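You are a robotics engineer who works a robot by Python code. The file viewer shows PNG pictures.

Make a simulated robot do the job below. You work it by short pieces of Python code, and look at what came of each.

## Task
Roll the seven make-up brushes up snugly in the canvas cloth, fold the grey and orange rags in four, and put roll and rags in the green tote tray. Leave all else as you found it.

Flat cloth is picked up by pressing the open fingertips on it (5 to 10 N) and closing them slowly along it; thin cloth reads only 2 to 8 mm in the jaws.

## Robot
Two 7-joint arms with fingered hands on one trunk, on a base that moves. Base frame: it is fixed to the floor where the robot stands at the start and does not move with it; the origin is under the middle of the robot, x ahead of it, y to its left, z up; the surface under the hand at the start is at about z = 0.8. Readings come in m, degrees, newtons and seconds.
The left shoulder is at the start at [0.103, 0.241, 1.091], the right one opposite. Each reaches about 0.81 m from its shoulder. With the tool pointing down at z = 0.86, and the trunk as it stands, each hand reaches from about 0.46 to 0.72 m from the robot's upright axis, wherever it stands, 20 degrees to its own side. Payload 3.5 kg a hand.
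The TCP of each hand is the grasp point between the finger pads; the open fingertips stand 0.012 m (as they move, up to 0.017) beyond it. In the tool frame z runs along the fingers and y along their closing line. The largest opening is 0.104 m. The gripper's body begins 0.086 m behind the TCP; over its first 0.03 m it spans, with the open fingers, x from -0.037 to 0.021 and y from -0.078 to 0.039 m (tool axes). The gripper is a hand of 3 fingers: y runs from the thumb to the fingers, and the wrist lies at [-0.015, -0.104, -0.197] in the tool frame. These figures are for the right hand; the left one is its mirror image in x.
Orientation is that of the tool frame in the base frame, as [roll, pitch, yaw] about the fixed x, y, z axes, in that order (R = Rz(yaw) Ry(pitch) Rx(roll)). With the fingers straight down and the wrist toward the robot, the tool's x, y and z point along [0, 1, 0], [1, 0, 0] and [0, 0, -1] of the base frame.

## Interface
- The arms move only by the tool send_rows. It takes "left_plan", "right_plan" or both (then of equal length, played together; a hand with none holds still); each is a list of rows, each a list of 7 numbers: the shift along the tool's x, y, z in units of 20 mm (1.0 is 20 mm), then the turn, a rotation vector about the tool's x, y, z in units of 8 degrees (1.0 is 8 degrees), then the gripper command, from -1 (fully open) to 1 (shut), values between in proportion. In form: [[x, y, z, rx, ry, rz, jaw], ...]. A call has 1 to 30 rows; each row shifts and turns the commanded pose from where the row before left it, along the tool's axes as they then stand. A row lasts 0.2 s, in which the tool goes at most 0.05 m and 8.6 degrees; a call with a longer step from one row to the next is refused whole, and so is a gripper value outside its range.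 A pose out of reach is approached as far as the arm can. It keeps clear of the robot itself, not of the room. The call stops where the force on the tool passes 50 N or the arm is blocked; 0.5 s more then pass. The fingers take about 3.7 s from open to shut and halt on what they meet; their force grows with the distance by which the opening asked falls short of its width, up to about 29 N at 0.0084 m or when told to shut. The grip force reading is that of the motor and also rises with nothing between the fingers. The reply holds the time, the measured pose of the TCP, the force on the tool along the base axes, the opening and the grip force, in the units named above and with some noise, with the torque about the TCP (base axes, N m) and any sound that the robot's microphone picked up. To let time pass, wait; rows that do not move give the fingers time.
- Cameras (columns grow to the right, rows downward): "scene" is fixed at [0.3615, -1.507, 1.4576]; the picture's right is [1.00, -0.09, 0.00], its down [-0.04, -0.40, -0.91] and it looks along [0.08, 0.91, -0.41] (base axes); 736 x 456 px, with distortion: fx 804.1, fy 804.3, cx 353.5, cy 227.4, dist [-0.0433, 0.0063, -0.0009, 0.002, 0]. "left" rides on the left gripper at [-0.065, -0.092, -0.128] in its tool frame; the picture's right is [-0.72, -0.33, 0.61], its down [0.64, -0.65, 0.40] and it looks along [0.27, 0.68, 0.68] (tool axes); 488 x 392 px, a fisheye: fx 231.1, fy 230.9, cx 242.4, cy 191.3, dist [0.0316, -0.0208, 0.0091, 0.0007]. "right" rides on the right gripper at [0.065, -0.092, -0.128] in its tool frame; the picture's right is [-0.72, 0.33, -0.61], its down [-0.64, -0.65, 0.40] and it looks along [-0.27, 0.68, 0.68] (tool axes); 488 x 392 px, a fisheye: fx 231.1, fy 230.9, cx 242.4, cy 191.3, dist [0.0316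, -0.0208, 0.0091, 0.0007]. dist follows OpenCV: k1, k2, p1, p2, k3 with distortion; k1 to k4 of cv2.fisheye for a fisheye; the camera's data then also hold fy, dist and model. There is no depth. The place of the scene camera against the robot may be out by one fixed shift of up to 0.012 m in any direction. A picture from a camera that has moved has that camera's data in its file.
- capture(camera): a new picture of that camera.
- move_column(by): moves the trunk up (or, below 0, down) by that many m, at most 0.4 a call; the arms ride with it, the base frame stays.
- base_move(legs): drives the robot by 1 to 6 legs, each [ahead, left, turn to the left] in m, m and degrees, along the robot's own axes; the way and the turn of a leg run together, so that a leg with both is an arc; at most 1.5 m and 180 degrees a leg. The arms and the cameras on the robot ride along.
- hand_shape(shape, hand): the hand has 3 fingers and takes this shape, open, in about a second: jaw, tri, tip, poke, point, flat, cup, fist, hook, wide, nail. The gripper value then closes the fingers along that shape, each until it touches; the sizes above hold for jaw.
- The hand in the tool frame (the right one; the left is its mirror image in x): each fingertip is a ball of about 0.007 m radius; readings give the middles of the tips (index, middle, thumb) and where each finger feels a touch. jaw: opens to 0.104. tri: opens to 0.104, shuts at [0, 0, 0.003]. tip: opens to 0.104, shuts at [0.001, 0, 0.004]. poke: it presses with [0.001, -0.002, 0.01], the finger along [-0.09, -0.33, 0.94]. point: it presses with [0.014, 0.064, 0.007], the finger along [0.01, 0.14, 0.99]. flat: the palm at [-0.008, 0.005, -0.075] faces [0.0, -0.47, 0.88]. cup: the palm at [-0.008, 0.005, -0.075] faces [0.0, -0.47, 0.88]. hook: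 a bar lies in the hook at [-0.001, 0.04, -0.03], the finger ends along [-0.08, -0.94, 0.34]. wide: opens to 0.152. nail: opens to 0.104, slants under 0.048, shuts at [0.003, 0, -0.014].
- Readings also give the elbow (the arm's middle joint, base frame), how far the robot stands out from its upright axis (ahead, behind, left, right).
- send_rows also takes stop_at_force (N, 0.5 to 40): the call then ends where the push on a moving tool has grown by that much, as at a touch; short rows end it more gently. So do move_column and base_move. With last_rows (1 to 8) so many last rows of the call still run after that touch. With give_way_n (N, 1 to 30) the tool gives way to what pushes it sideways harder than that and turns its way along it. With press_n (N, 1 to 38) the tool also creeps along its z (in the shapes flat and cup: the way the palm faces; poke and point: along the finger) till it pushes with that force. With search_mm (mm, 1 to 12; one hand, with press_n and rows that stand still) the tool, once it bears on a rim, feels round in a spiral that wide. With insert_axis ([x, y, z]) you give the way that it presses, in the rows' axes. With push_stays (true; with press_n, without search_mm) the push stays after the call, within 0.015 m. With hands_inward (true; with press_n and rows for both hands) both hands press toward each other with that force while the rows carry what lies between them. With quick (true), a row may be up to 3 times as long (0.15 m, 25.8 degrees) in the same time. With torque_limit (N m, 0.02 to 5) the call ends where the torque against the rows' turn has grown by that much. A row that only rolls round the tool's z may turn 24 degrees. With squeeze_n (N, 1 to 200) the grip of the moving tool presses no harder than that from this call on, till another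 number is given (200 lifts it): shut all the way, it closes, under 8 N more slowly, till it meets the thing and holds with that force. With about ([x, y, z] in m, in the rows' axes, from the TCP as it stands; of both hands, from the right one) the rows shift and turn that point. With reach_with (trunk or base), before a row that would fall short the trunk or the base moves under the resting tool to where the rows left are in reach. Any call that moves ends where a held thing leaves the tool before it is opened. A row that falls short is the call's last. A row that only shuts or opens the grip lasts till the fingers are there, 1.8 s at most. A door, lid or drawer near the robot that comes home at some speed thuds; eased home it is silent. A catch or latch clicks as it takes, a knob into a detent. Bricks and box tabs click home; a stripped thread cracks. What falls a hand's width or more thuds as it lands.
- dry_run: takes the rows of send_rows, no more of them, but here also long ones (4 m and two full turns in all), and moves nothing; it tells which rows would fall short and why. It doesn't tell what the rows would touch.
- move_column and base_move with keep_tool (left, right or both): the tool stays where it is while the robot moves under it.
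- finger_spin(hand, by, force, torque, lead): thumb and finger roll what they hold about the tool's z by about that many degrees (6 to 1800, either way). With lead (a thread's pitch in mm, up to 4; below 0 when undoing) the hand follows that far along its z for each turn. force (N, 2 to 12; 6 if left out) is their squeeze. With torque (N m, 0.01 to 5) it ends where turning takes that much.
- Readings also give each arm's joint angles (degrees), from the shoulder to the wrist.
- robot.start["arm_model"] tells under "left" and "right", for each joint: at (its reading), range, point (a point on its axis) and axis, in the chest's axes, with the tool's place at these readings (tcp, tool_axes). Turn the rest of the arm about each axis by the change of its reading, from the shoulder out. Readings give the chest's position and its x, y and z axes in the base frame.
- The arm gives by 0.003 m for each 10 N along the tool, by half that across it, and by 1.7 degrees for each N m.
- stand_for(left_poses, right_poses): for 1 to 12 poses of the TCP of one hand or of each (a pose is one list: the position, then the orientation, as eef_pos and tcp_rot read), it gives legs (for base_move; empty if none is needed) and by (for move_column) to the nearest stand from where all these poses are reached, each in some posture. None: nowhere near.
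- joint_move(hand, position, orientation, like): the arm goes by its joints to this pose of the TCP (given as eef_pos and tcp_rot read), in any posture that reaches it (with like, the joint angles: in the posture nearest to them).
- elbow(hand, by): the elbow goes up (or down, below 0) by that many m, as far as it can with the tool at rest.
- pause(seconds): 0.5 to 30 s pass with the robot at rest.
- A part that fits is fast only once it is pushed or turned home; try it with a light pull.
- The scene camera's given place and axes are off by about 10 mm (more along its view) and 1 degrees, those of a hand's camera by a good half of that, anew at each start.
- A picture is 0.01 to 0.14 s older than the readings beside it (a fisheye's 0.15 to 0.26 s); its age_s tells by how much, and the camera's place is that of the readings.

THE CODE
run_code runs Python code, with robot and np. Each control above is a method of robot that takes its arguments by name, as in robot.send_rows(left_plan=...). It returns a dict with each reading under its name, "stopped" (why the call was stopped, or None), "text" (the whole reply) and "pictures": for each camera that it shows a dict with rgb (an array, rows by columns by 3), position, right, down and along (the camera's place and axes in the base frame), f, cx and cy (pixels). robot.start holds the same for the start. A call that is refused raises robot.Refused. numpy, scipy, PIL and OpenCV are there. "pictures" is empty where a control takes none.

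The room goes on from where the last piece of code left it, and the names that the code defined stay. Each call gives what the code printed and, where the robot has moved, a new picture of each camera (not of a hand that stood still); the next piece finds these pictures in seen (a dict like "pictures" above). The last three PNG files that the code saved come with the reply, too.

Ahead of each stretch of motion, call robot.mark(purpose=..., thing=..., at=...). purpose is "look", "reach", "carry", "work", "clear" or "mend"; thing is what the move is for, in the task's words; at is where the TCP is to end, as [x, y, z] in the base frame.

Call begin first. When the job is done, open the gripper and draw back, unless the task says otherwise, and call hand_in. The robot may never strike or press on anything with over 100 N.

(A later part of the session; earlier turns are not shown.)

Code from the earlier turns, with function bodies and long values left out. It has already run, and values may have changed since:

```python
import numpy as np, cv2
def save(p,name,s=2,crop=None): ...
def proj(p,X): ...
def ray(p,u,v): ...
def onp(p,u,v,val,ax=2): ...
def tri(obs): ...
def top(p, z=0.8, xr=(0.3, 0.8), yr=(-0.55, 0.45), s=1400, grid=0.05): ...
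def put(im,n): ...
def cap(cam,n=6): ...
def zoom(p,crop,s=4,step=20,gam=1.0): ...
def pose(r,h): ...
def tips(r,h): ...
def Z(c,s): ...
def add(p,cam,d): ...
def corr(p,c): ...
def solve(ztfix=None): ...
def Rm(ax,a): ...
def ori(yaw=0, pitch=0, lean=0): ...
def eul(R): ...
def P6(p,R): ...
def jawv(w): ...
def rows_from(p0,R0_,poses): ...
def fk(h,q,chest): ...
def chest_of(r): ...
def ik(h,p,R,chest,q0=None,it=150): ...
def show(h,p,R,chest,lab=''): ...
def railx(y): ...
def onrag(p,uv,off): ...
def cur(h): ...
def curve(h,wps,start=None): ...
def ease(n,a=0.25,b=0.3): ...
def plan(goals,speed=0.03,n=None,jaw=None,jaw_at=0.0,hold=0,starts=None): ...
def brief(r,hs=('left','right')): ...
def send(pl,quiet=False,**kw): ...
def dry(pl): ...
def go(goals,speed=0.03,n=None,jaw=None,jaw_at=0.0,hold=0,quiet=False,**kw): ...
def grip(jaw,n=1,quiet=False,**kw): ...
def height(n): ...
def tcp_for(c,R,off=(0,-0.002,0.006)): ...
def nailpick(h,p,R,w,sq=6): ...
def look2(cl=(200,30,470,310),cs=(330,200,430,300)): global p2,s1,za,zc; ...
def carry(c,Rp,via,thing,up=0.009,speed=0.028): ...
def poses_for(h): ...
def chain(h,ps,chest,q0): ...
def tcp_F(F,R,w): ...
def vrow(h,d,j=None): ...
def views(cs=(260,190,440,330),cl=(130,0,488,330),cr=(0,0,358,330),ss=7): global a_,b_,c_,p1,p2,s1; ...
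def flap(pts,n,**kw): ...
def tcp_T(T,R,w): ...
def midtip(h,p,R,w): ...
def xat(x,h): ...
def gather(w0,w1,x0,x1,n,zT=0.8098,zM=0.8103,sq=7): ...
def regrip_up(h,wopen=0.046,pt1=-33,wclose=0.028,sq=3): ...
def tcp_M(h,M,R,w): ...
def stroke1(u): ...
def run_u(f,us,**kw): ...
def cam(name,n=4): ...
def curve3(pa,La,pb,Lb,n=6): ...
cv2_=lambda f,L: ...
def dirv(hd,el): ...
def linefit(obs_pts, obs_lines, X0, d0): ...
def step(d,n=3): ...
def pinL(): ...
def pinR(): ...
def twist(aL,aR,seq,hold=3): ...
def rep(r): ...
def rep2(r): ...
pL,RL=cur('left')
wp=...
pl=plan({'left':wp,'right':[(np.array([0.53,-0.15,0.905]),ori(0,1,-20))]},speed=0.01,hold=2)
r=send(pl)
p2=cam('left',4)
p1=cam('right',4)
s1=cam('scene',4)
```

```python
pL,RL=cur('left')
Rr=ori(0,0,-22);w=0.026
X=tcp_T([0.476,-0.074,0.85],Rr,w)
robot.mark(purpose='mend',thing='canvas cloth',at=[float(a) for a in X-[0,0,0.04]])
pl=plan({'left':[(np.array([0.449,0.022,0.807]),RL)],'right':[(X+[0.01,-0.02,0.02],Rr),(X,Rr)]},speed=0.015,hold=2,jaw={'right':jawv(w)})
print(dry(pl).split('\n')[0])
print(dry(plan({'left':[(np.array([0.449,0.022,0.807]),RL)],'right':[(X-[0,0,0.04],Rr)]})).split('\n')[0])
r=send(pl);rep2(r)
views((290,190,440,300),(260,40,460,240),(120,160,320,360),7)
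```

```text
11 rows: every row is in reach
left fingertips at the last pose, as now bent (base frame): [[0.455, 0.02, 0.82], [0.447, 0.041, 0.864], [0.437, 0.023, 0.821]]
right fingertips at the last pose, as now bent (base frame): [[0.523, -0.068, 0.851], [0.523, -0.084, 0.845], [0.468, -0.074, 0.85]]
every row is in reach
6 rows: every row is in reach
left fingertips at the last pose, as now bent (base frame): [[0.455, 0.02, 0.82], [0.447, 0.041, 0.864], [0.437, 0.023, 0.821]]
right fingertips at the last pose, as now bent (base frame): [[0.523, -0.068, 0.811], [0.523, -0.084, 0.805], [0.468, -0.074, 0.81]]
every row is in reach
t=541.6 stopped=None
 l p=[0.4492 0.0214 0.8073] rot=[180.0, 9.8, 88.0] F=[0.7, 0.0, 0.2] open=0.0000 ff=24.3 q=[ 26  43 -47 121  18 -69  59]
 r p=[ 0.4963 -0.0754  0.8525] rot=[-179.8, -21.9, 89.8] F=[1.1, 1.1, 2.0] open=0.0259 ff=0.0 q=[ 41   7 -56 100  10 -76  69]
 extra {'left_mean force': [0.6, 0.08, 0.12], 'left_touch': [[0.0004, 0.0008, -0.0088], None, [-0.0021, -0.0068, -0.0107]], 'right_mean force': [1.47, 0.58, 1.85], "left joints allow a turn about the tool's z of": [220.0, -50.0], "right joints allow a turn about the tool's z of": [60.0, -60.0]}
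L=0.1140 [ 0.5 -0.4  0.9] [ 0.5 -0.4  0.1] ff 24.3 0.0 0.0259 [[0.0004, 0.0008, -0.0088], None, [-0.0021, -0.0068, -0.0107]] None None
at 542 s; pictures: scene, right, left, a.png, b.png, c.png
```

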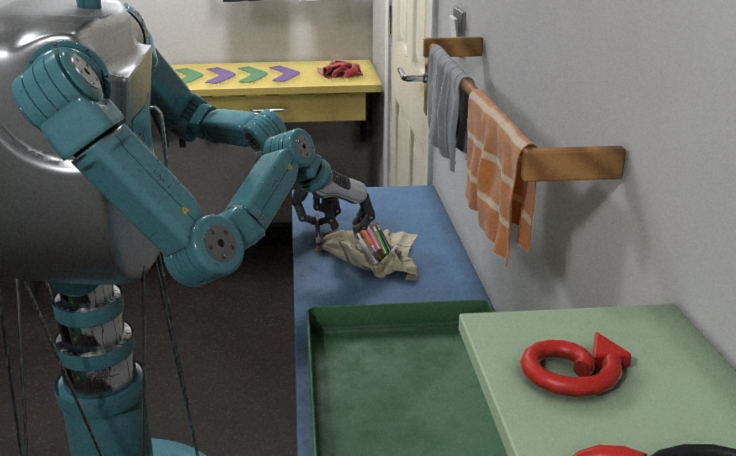

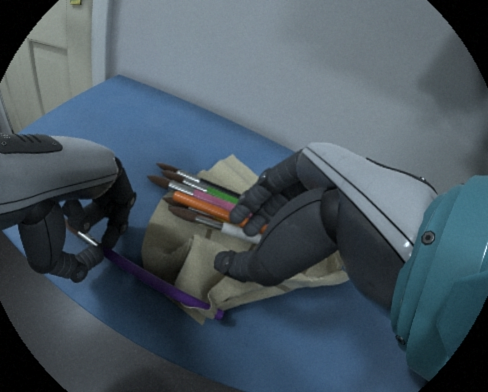

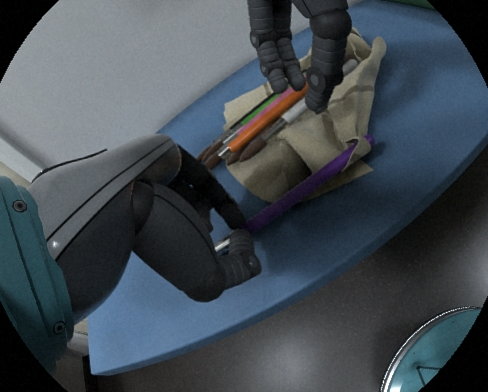

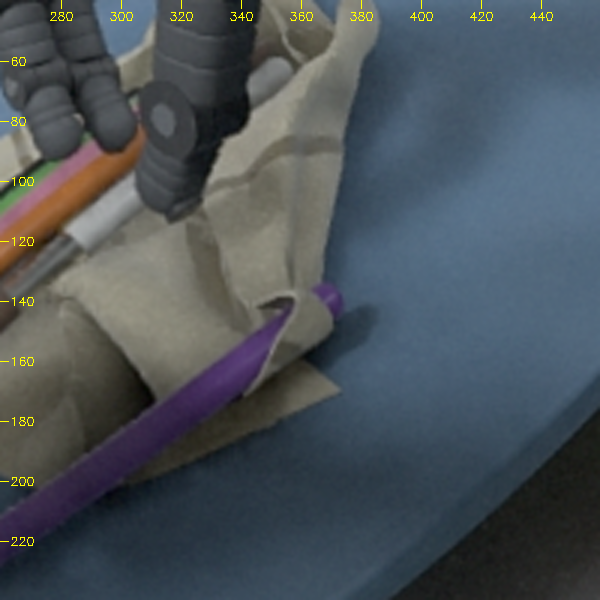

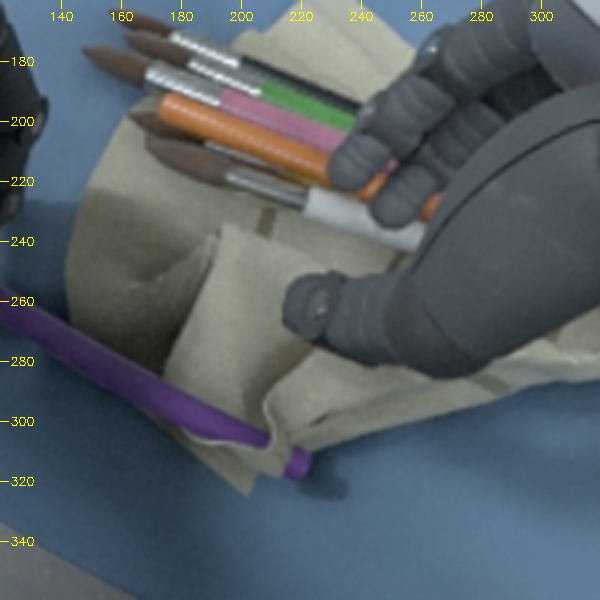

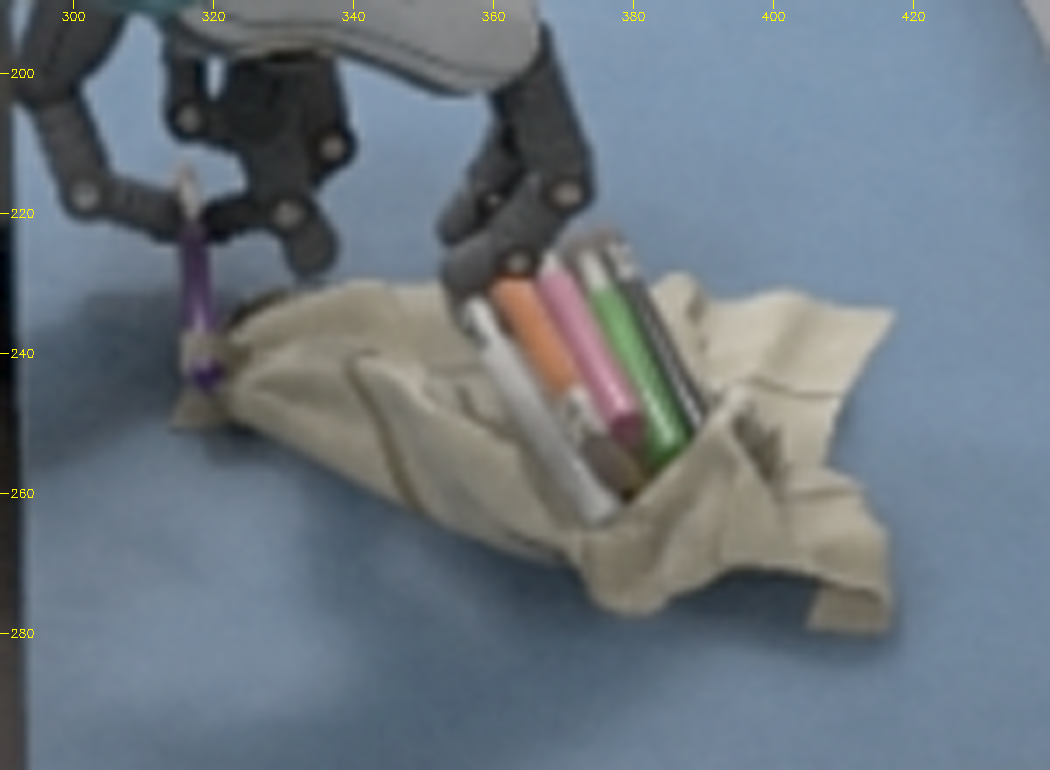

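```python
def fp_rows(h,T,yaw,lean,w0,p0,p1,n=8,start=None):
    ps=[]
    for i in range(1,n+1):
        u=i/n;w=w0*(1-u);R=ori(yaw,p0+(p1-p0)*u,lean)
        ps.append((tcp_T(T,R,w),R,jawv(w)))
    ps+=[ps[-1]]*2
    return rows_from(*(start or cur(h)),ps)
Rr=ori(0,-2,-22)
X=tcp_T([0.468,-0.068,0.822],Rr,w)
r=go({'right':[(X+[0,0,0.012],Rr),(X,Rr)]},speed=0.012,quiet=True)
r=send({'right_plan':[vrow('right',[0,0,-0.002])]*7},stop_at_force=4)
T=tips(r,'right')[2];print(tips(r,'right'),r.get('right_touch'))
r=send({'right_plan':fp_rows('right',T,0,-22,w,-2,-2,7)},press_n=6,squeeze_n=16)
print(tips(r,'right'))
views((290,190,440,300),(260,40,460,240),(120,160,320,360),7)
```

```text
t=545.1 stopped=stopped in row 7 (right hand): the force on the tool changed by as much as was asked; the commanded pose now lies on the row's line, as far along as the tool got
 r p=[ 0.488  -0.0687  0.8157] rot=[177.7, -22.2, 91.3] F=[1.2, 0.0, 2.3] open=0.0263 ff=0.1 q=[ 38   8 -59  97   4 -69  71]
 extra {'left_touch': [[-0.0002, 0.0015, -0.0075], None, [-0.0025, -0.0068, -0.0102]], 'right_touch': [None, [-0.0151, 0.0178, 0.0112], None], "right joints allow a turn about the tool's z of": [50.0, -60.0], 'stopped in row 7 (right hand)': "the force on the tool changed by as much as was asked; the commanded pose now lies on the row's line, as far along as the tool got"}
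[[ 0.5077 -0.0617  0.8149]
 [ 0.5083 -0.0771  0.8084]
 [ 0.4672 -0.0687  0.8121]] [None, [-0.0151, 0.0178, 0.0112], None]
t=547.5 stopped=None
 r p=[ 0.4751 -0.0679  0.8134] rot=[177.4, -22.2, 90.9] F=[3.2, 1.8, 7.6] open=0.0092 ff=16.3 q=[ 36   8 -60  99   1 -70  73]
 extra {'left_mean force': [0.46, 0.38, -0.08], 'left_touch': [[-0.0007, 0.0019, -0.0079], None, [-0.0018, -0.0074, -0.0098]], 'right_mean force': [3.37, 1.78, 7.67], 'right_touch': [None, [-0.0148, 0.0053, 0.009], None], "right joints allow a turn about the tool's z of": [40.0, -60.0]}
[[ 0.4854 -0.0623  0.8135]
 [ 0.485  -0.0786  0.8083]
 [ 0.4714 -0.0666  0.8133]]
at 548 s; pictures: scene, right, a.png, b.png, c.png
```

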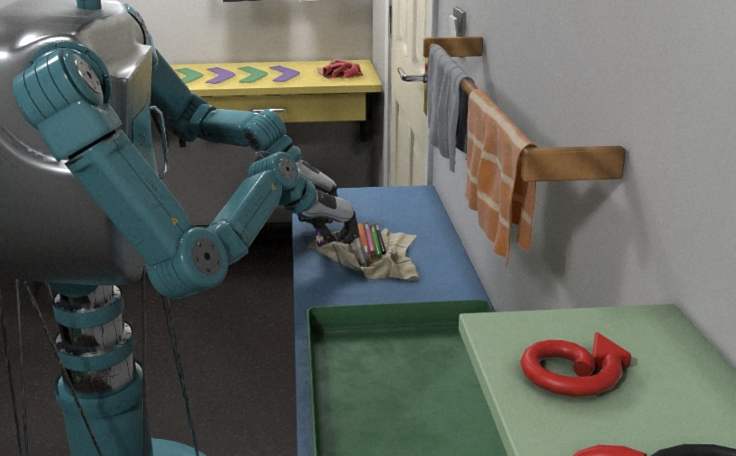

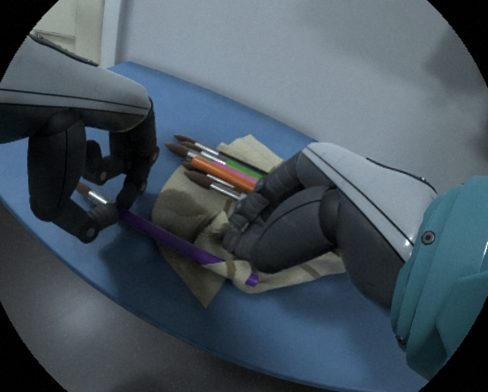

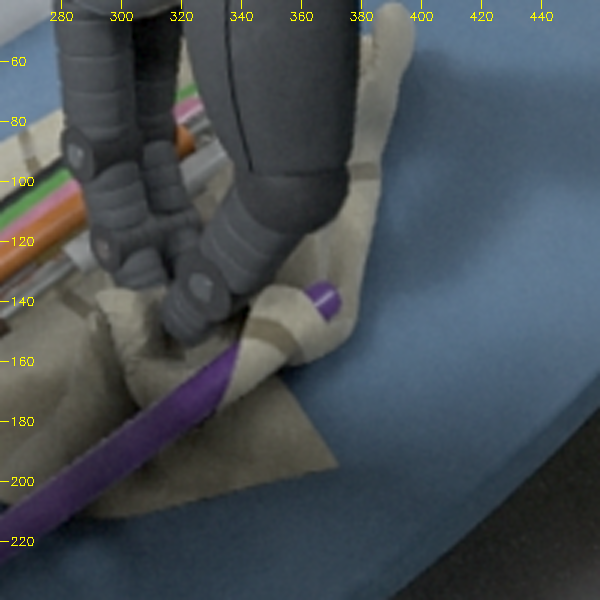

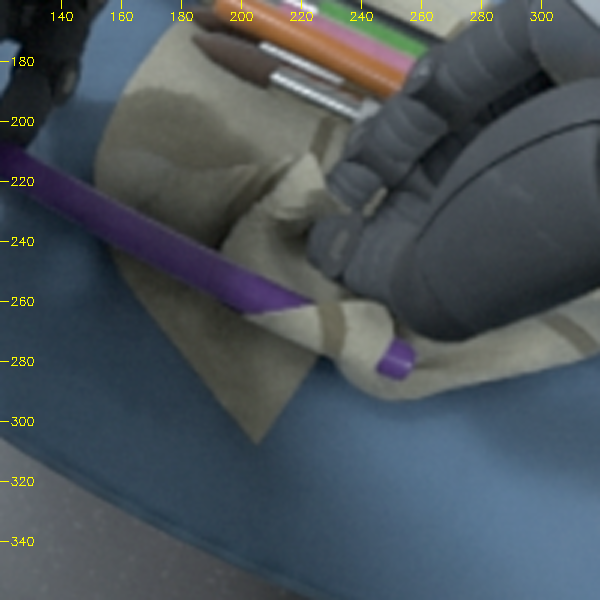

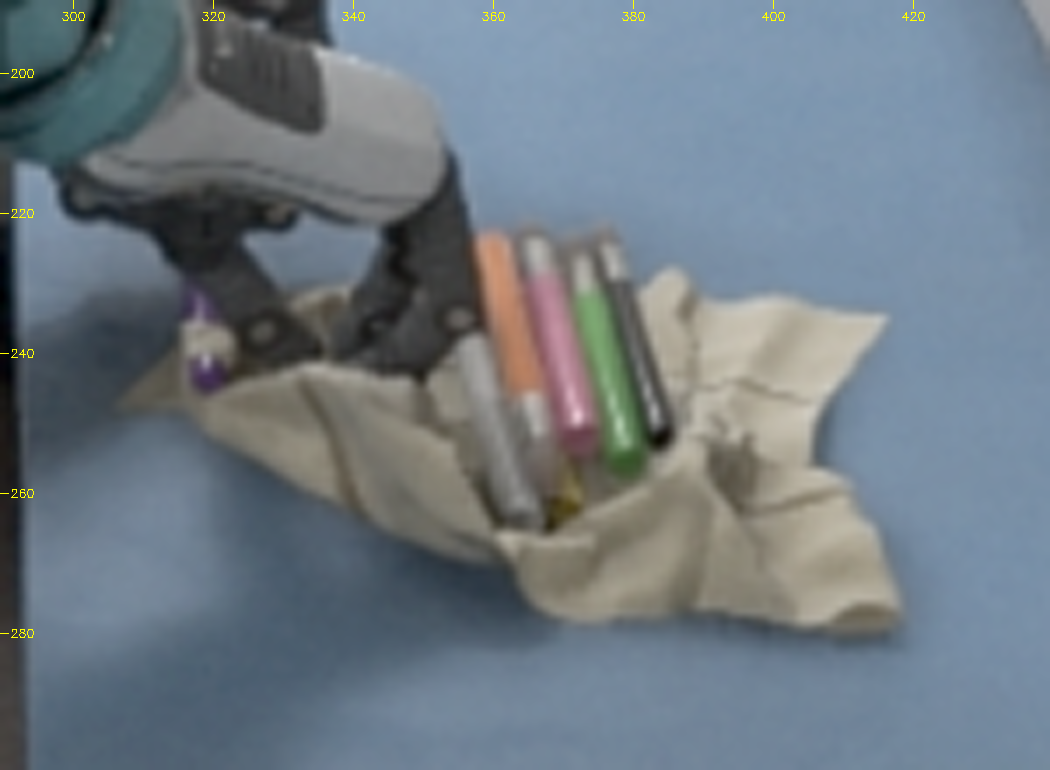

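```python
robot.mark(purpose='mend',thing='purple make-up brush',at=[0.46,0.09,0.82])
r=send({'right_plan':[vrow('right',[0.001,-0.002,0.004])]*3+[[0,0,0,0,0,0,1.0]]*3,'left_plan':[vrow('left',[0,0.004,0.003])]*3+[[0,0,0,0,0,0,1.0]]*3},squeeze_n=22)
F0L=np.array(r['left_mean force']);F0R=np.array(r['right_mean force']);fm=0
for i in range(9):
    d=0.004 if fm<3 else 0.002
    r=send({'left_plan':[vrow('left',[0.0005,d,0])]*3+[[0,0,0,0,0,0,1.0]]*2,'right_plan':[[0,0,0,0,0,0,1.0]]*5},quiet=True);f=rep2(r);fm=max(fm,f)
    if r['stopped'] or f>24 or (fm>5 and f<2.5): break
views((290,190,440,300),(280,40,480,240),(100,150,300,350),7)
```

```text
t=550.0 stopped=None
 r p=[ 0.477  -0.0741  0.8227] rot=[177.7, -22.1, 90.7] F=[1.1, 0.2, 1.8] open=0.0052 ff=9.9 q=[ 36   9 -59 101   3 -72  72]
 l p=[0.4498 0.0335 0.8161] rot=[180.0, 9.8, 88.0] F=[0.5, -0.2, -0.4] open=0.0000 ff=21.7 q=[ 27  45 -45 122  20 -69  58]
 extra {'left_mean force': [0.38, -0.22, -0.52], 'left_touch': [[-0.0006, 0.0008, -0.008], None, [-0.0025, -0.0073, -0.0102]], 'right_mean force': [1.1, 0.34, 1.66], "left joints allow a turn about the tool's z of": [220.0, -60.0], "right joints allow a turn about the tool's z of": [50.0, -60.0]}
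L=0.1231 [-0.1  0.2 -0. ] [-0.1 -0.1  0.1] ff 22.0 9.8 0.0052 [[-0.0004, 0.0011, -0.0085], None, [-0.0019, -0.0064, -0.0113]] None None
L=0.1342 [-0.1  0.1  0.2] [-0.2  0.1  0.1] ff 21.7 9.3 0.0052 [[-0.0012, 0.0012, -0.0077], None, [-0.0027, -0.006, -0.0118]] None None
L=0.1456 [-0.3 -0.3  0. ] [-0.2  0.3  0.2] ff 21.2 9.9 0.0052 [[-0.0008, 0.0017, -0.008], None, [-0.002, -0.0077, -0.0108]] None None
L=0.1577 [ 0.2 -0.6 -0. ] [-0.4  0.5  0.2] ff 21.9 10.2 0.0048 [[-0.0013, 0.0008, -0.0082], None, [-0.0022, -0.0072, -0.0104]] None None
L=0.1691 [ 0.3 -1.2  0. ] [-0.6  0.9  0.2] ff 21.6 10.2 0.0048 [[-0.0023, 0.001, -0.0077], None, [-0.0019, -0.0074, -0.01]] None None
L=0.1801 [ 0.2 -2.4  0.2] [-0.8  2.4  0.3] ff 22.0 22.1 0.0022 [[-0.0033, 0.0007, -0.0079], None, [-0.0015, -0.0064, -0.0114]] None None
L=0.1882 [ 0.7 -6.8  0.3] [-1.8  7.8  0.2] ff 21.9 22.3 0.0007 [[-0.0049, 0.0005, -0.0069], None, [-0.0021, -0.0074, -0.0119]] None None
L=0.1951 [ 0.9 -5.4  0.1] [-1.3  6.2 -0.3] ff 22.2 22.0 0.0004 [[-0.0044, 0.0009, -0.0074], None, [-0.002, -0.0072, -0.0111]] None None
L=0.1989 [ 0.7 -8.   0.2] [-1.   8.6 -0.6] ff 21.9 22.1 0.0004 [[-0.0044, 0.0011, -0.0078], None, [-0.002, -0.0065, -0.0111]] None None
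at 561 s; pictures: scene, right, left, a.png, b.png, c.png
```

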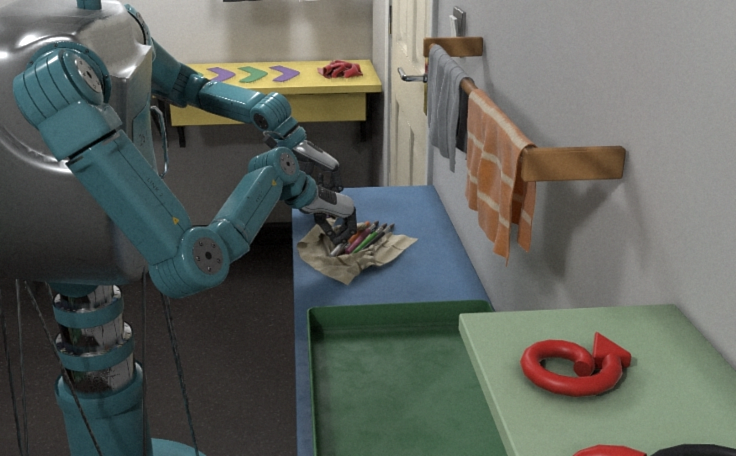

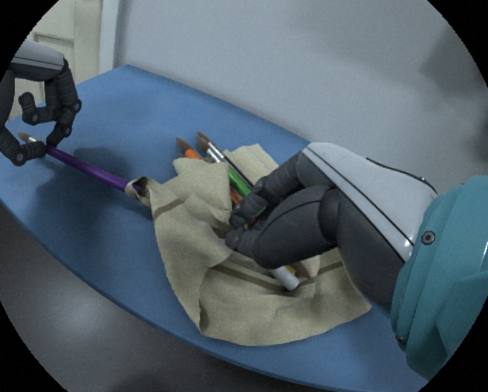

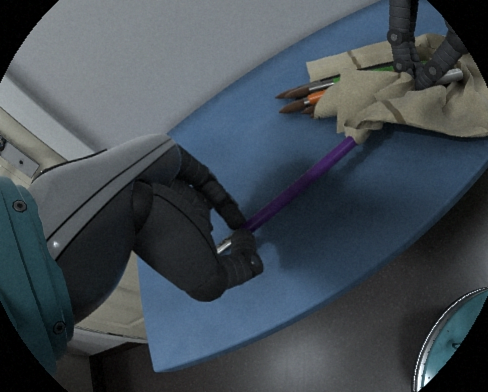

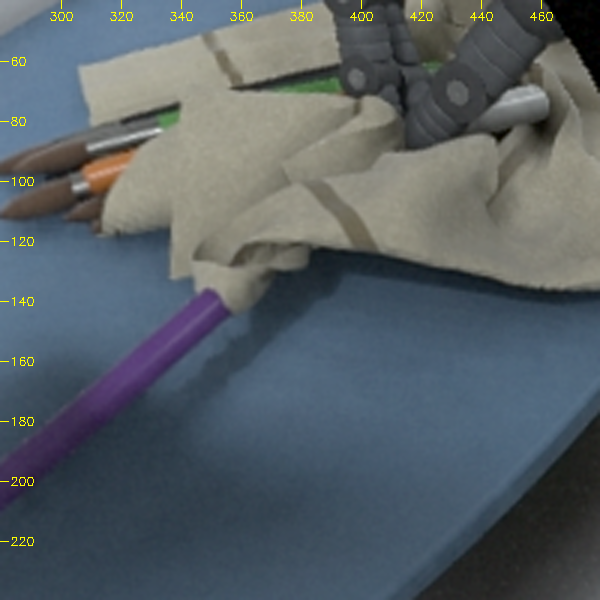

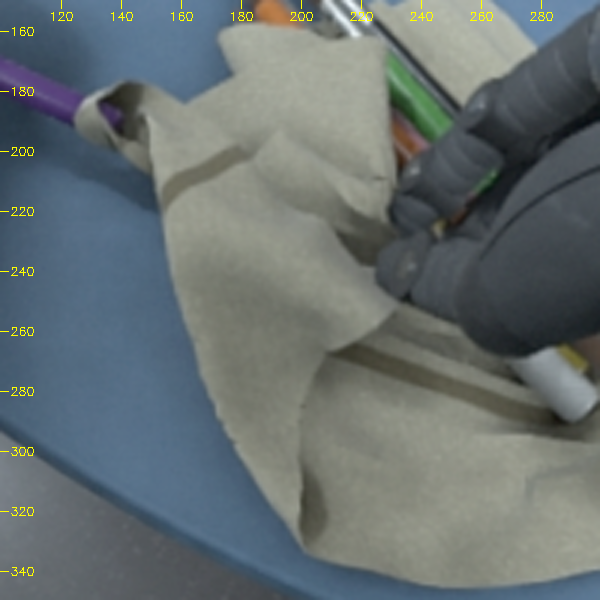

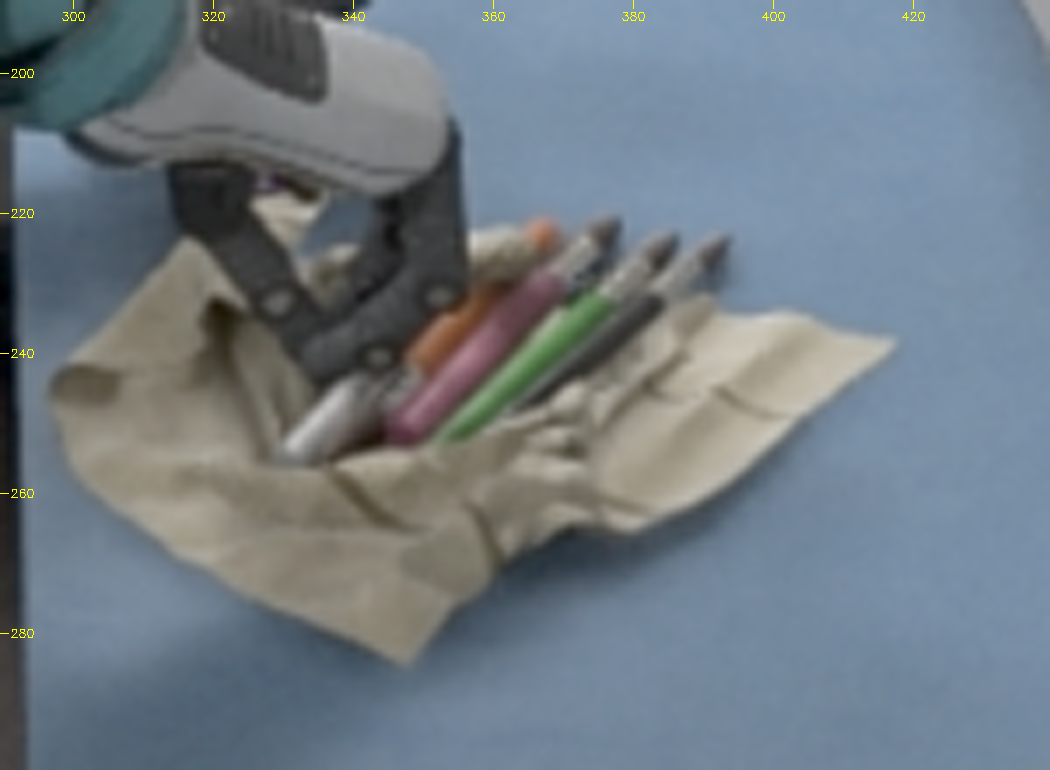

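```python
r=send({'left_plan':[vrow('left',[0.004,0.0005,0])]*6+[[0,0,0,0,0,0,1.0]]*2,'right_plan':[vrow('right',[0.005,0,0])]*6+[[0,0,0,0,0,0,1.0]]*2},quiet=True);f=rep2(r)
for i in range(6):
    if r['stopped'] or f>22 or f<2.5: break
    A,B=pinL(),pinR();u=(A-B)/np.linalg.norm(A-B)
    r=send({'left_plan':[vrow('left',u*0.0017)]*3+[[0,0,0,0,0,0,1.0]]*2,'right_plan':[[0,0,0,0,0,0,1.0]]*5},quiet=True);f=rep2(r)
views((290,190,440,300),(280,20,488,228),(80,130,330,380),7)
```

```text
L=0.2003 [ 1.  -8.8  0.4] [-2.  10.1  1.1] ff 22.2 21.5 0.0004 [[-0.0069, 0.0007, -0.0079], None, [-0.0022, -0.0077, -0.01]] None None
L=0.2020 [  1.6 -12.2  -0.1] [-2.  12.8  0.5] ff 21.5 22.1 0.0004 [[-0.0031, 0.0016, -0.0083], None, [-0.0018, -0.0074, -0.0117]] None None
t=568.3 stopped=stopped in row 5 (right hand): the held thing left the tool; the commanded pose is now the measured one
 l p=[0.4872 0.1436 0.8164] rot=[-180.0, 9.8, 88.0] F=[0.5, -0.6, 0.1] open=0.0000 ff=22.6 q=[ 27  59 -39 112  38 -53  46]
 r p=[ 0.5067 -0.0744  0.8234] rot=[177.7, -21.8, 90.3] F=[0.3, 1.3, 4.0] open=0.0004 ff=22.5 q=[ 39   7 -57  95   5 -70  70]
 extra {'left_mean force': [0.41, -0.44, -0.12], 'left_touch': [[-0.0008, 0.0003, -0.0081], None, [-0.0027, -0.008, -0.0098]], 'right_mean force': [0.51, 1.54, 3.74], "left joints allow a turn about the tool's z of": [190.0, -140.0], "right joints allow a turn about the tool's z of": [50.0, -60.0], 'stopped in row 5 (right hand)': 'the held thing left the tool; the commanded pose is now the measured one'}
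L=0.2192 [ 0.  -0.2  0.4] [-0.6  1.2  2.1] ff 22.6 22.5 0.0004 [[-0.0008, 0.0003, -0.0081], None, [-0.0027, -0.008, -0.0098]] None stopped in row 5 (right hand): the held thing left the tool; the commanded pose is now the measured one
at 569 s; pictures: scene, right, left, a.png, b.png, c.png
```

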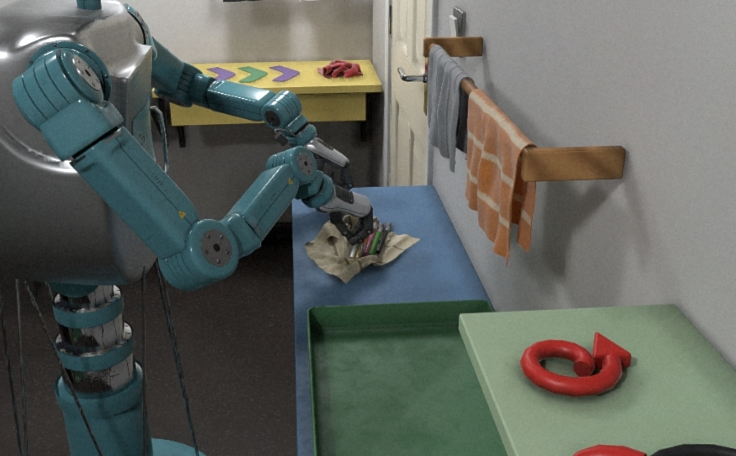

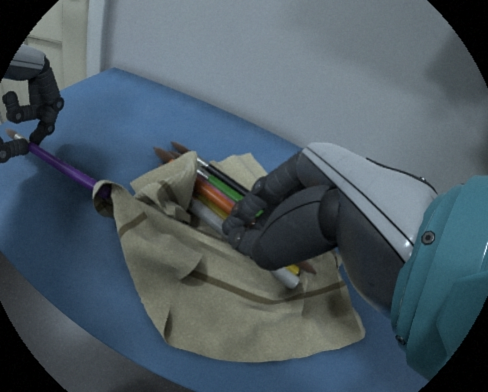

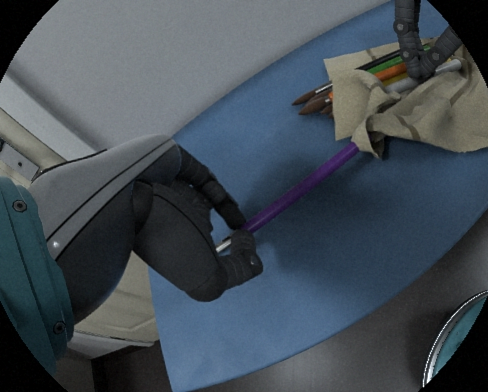

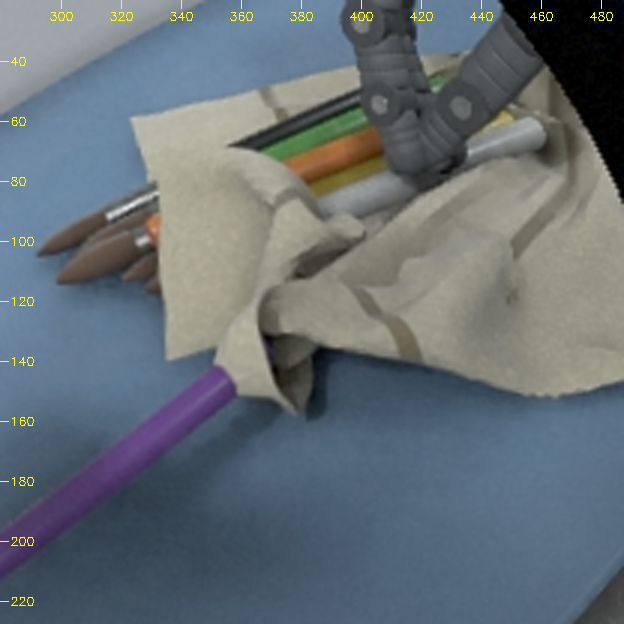

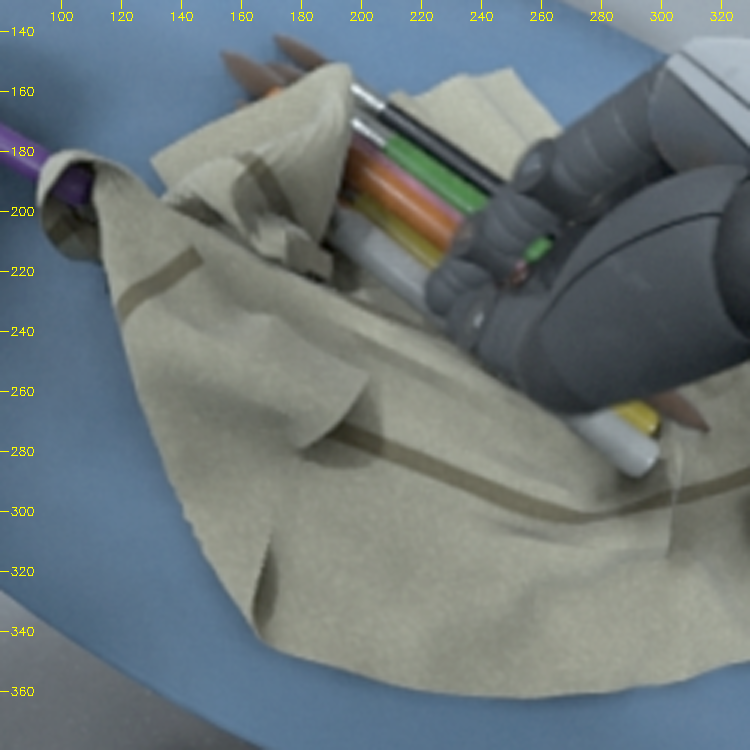

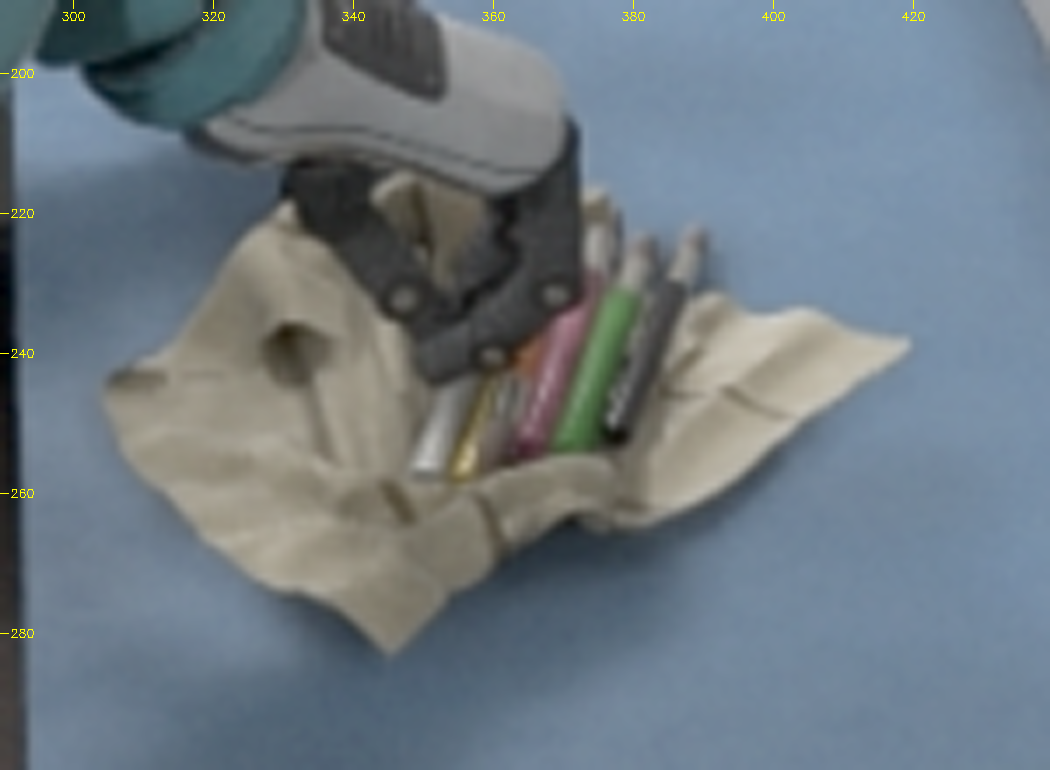

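```python
pL,RL=cur('left');pR,RR=cur('right')
Rr=ori(0,1,-10);w=0.045
robot.mark(purpose='mend',thing='canvas cloth',at=[0.475,0.005,0.815])
pl=plan({'right':[(pR+[-0.003,0,0.03],RR),(np.array([0.478,0.0,0.865]),Rr)],'left':[(np.array([0.474,0.148,0.818]),RL)]},speed=0.015,hold=3,jaw={'right':jawv(w)},jaw_at=0.3)
print(dry(pl).split('\n')[0])
r=send(pl)
views((290,190,440,300),(280,20,488,228),(110,160,330,380),7)
put(np.hstack([top(p2,0.812,(0.38,0.66),(-0.22,0.10),2400),top(p1,0.812,(0.38,0.66),(-0.22,0.10),2400)]),'c.png')
```

```text
13 rows: every row is in reach
left fingertips at the last pose, as now bent (base frame): [[0.479, 0.146, 0.832], [0.473, 0.167, 0.875], [0.462, 0.148, 0.832]]
right fingertips at the last pose, as now bent (base frame): [[0.486, 0.008, 0.862], [0.482, -0.01, 0.861], [0.474, 0.0, 0.865]]
every row is in reach
t=571.9 stopped=None
 r p=[0.4775 0.0003 0.8649] rot=[-178.9, -10.1, 89.8] F=[0.7, -1.0, 0.7] open=0.0440 ff=0.1 q=[ 55  -8 -70  85  10 -88  77]
 l p=[0.4741 0.1483 0.8181] rot=[-180.0, 9.8, 88.0] F=[0.7, -0.1, -0.4] open=0.0000 ff=21.5 q=[ 24  61 -38 114  38 -52  48]
 extra {'left_mean force': [0.67, 0.17, -0.33], 'left_touch': [[-0.0008, -0.0003, -0.0087], None, [-0.0022, -0.0078, -0.0109]], 'right_mean force': [0.78, -0.61, 0.75], "left joints allow a turn about the tool's z of": [190.0, -130.0], "right joints allow a turn about the tool's z of": [40.0, -130.0]}
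at 573 s; pictures: scene, right, left, a.png, b.png, c.png
```

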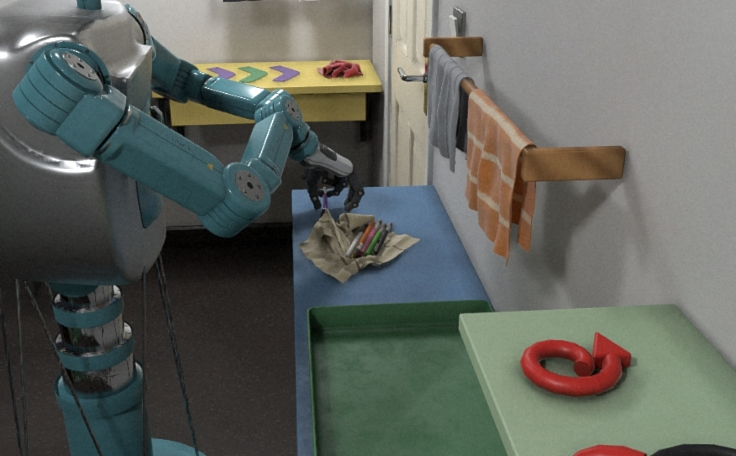

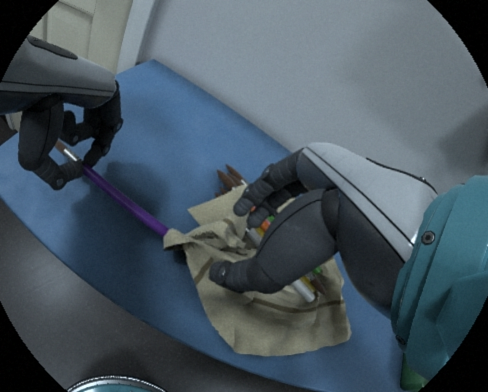

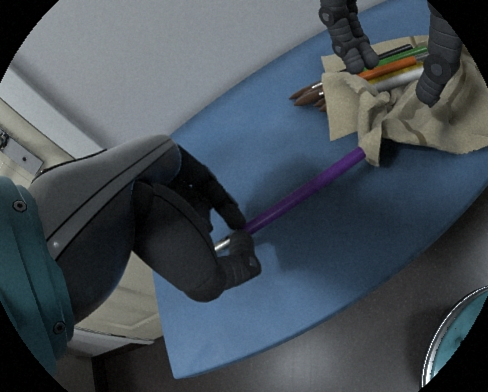

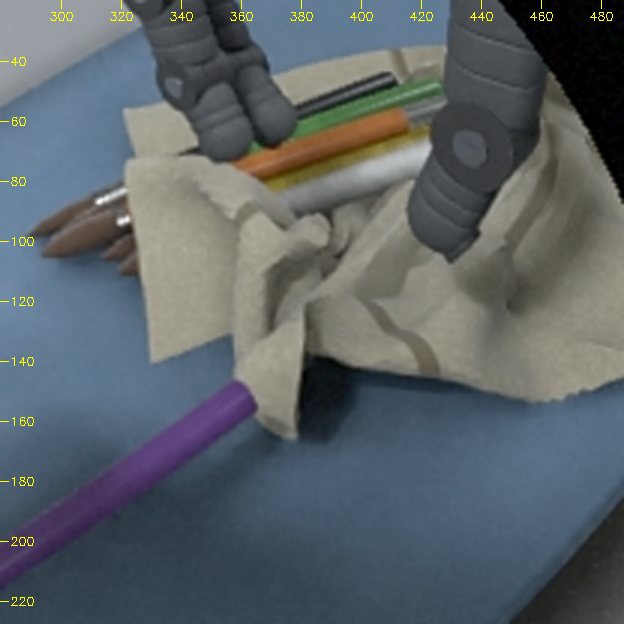

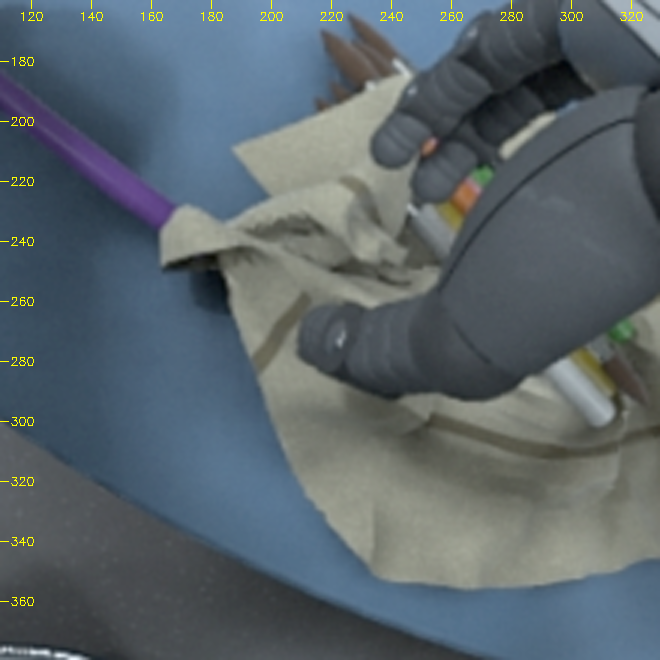

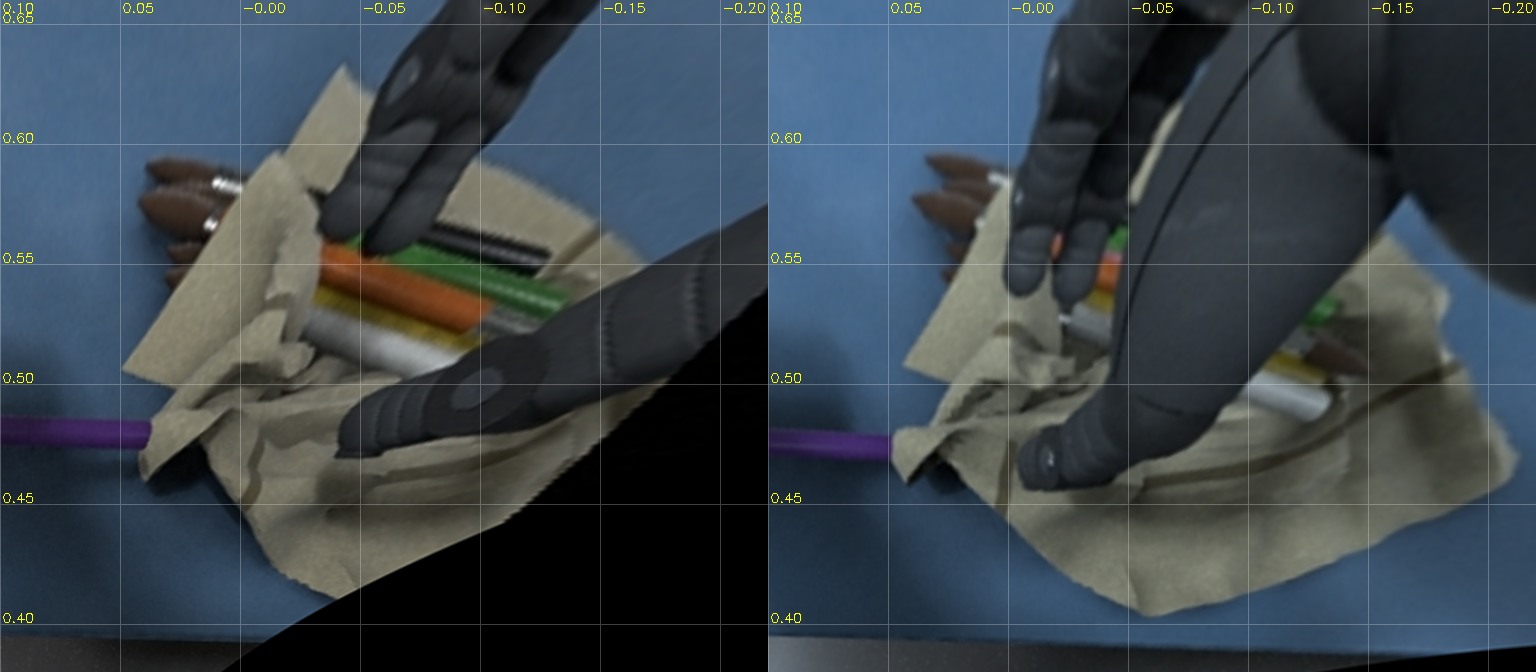

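```python
Rr=ori(0,1,-6)
r=go({'right':[(np.array([0.480,0.011,0.83]),Rr),(np.array([0.480,0.011,0.818]),Rr)]},speed=0.015,quiet=True,jaw={'right':jawv(0.048)})
r=send({'right_plan':[vrow('right',[0,0,-0.002])]*4},stop_at_force=3,quiet=True)
print(tips(r,'right'),r.get('right_touch'))
r=send({'right_plan':[[0,0,0,0,0,0,1.0]]*8},press_n=4,squeeze_n=20)
r=send({'right_plan':[vrow('right',[-0.001,0,0.004])]*2+[[0,0,0,0,0,0,1.0]]*3,'left_plan':[[0,0,0,0,0,0,1.0]]*5})
print(r['right_fingertips'])
F0L=np.array(r['left_mean force']);F0R=np.array(r['right_mean force'])
views((290,190,440,300),(280,20,488,228),(110,160,330,380),7)
```

```text
t=578.5 stopped=stopped in row 4 (right hand): the force on the tool changed by as much as was asked; the commanded pose now lies on the row's line, as far along as the tool got
 r p=[0.4812 0.0107 0.8142] rot=[-179.3, -5.8, 90.0] F=[0.5, -0.5, 3.8] open=0.0477 ff=0.0 q=[ 63 -11 -86  72  18 -80  87]
 extra {'left_touch': [[0.0, 0.0001, -0.0081], None, [-0.002, -0.0073, -0.0105]], "right joints allow a turn about the tool's z of": [30.0, -70.0], 'stopped in row 4 (right hand)': "the force on the tool changed by as much as was asked; the commanded pose now lies on the row's line, as far along as the tool got"}
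[[ 0.5126  0.0169  0.8106]
 [ 0.5118 -0.0002  0.808 ]
 [ 0.4486  0.0105  0.8119]] None
t=582.5 stopped=None
 r p=[0.4801 0.0106 0.8136] rot=[-179.1, -5.8, 90.0] F=[1.0, -0.2, 3.8] open=0.0000 ff=19.9 q=[ 63 -11 -86  72  18 -80  87]
 extra {'left_mean force': [0.41, -0.09, 0.06], 'left_touch': [[-0.0004, -0.0004, -0.0088], None, [-0.0021, -0.0072, -0.0101]], 'right_mean force': [1.11, -0.46, 3.94], "right joints allow a turn about the tool's z of": [30.0, -70.0]}
t=583.5 stopped=None
 r p=[0.4784 0.0106 0.8196] rot=[-179.1, -5.9, 89.9] F=[1.1, 0.0, 0.1] open=0.0000 ff=20.5 q=[ 63 -10 -85  74  19 -81  87]
 l p=[0.4741 0.1482 0.8183] rot=[180.0, 9.8, 88.0] F=[0.6, -0.4, 0.2] open=0.0000 ff=22.3 q=[ 24  61 -38 114  38 -52  48]
 extra {'left_mean force': [0.4, -0.25, 0.21], 'left_touch': [[-0.001, 0.0002, -0.0083], None, [-0.0025, -0.007, -0.0095]], 'right_mean force': [1.11, -0.23, 0.22], "left joints allow a turn about the tool's z of": [190.0, -130.0], "right joints allow a turn about the tool's z of": [30.0, -70.0]}
[[0.0057, 0.0059, 0.0041], [-0.0103, 0.0044, 0.004], [-0.0003, -0.009, 0.004]]
at 584 s; pictures: scene, right, a.png, b.png, c.png
```

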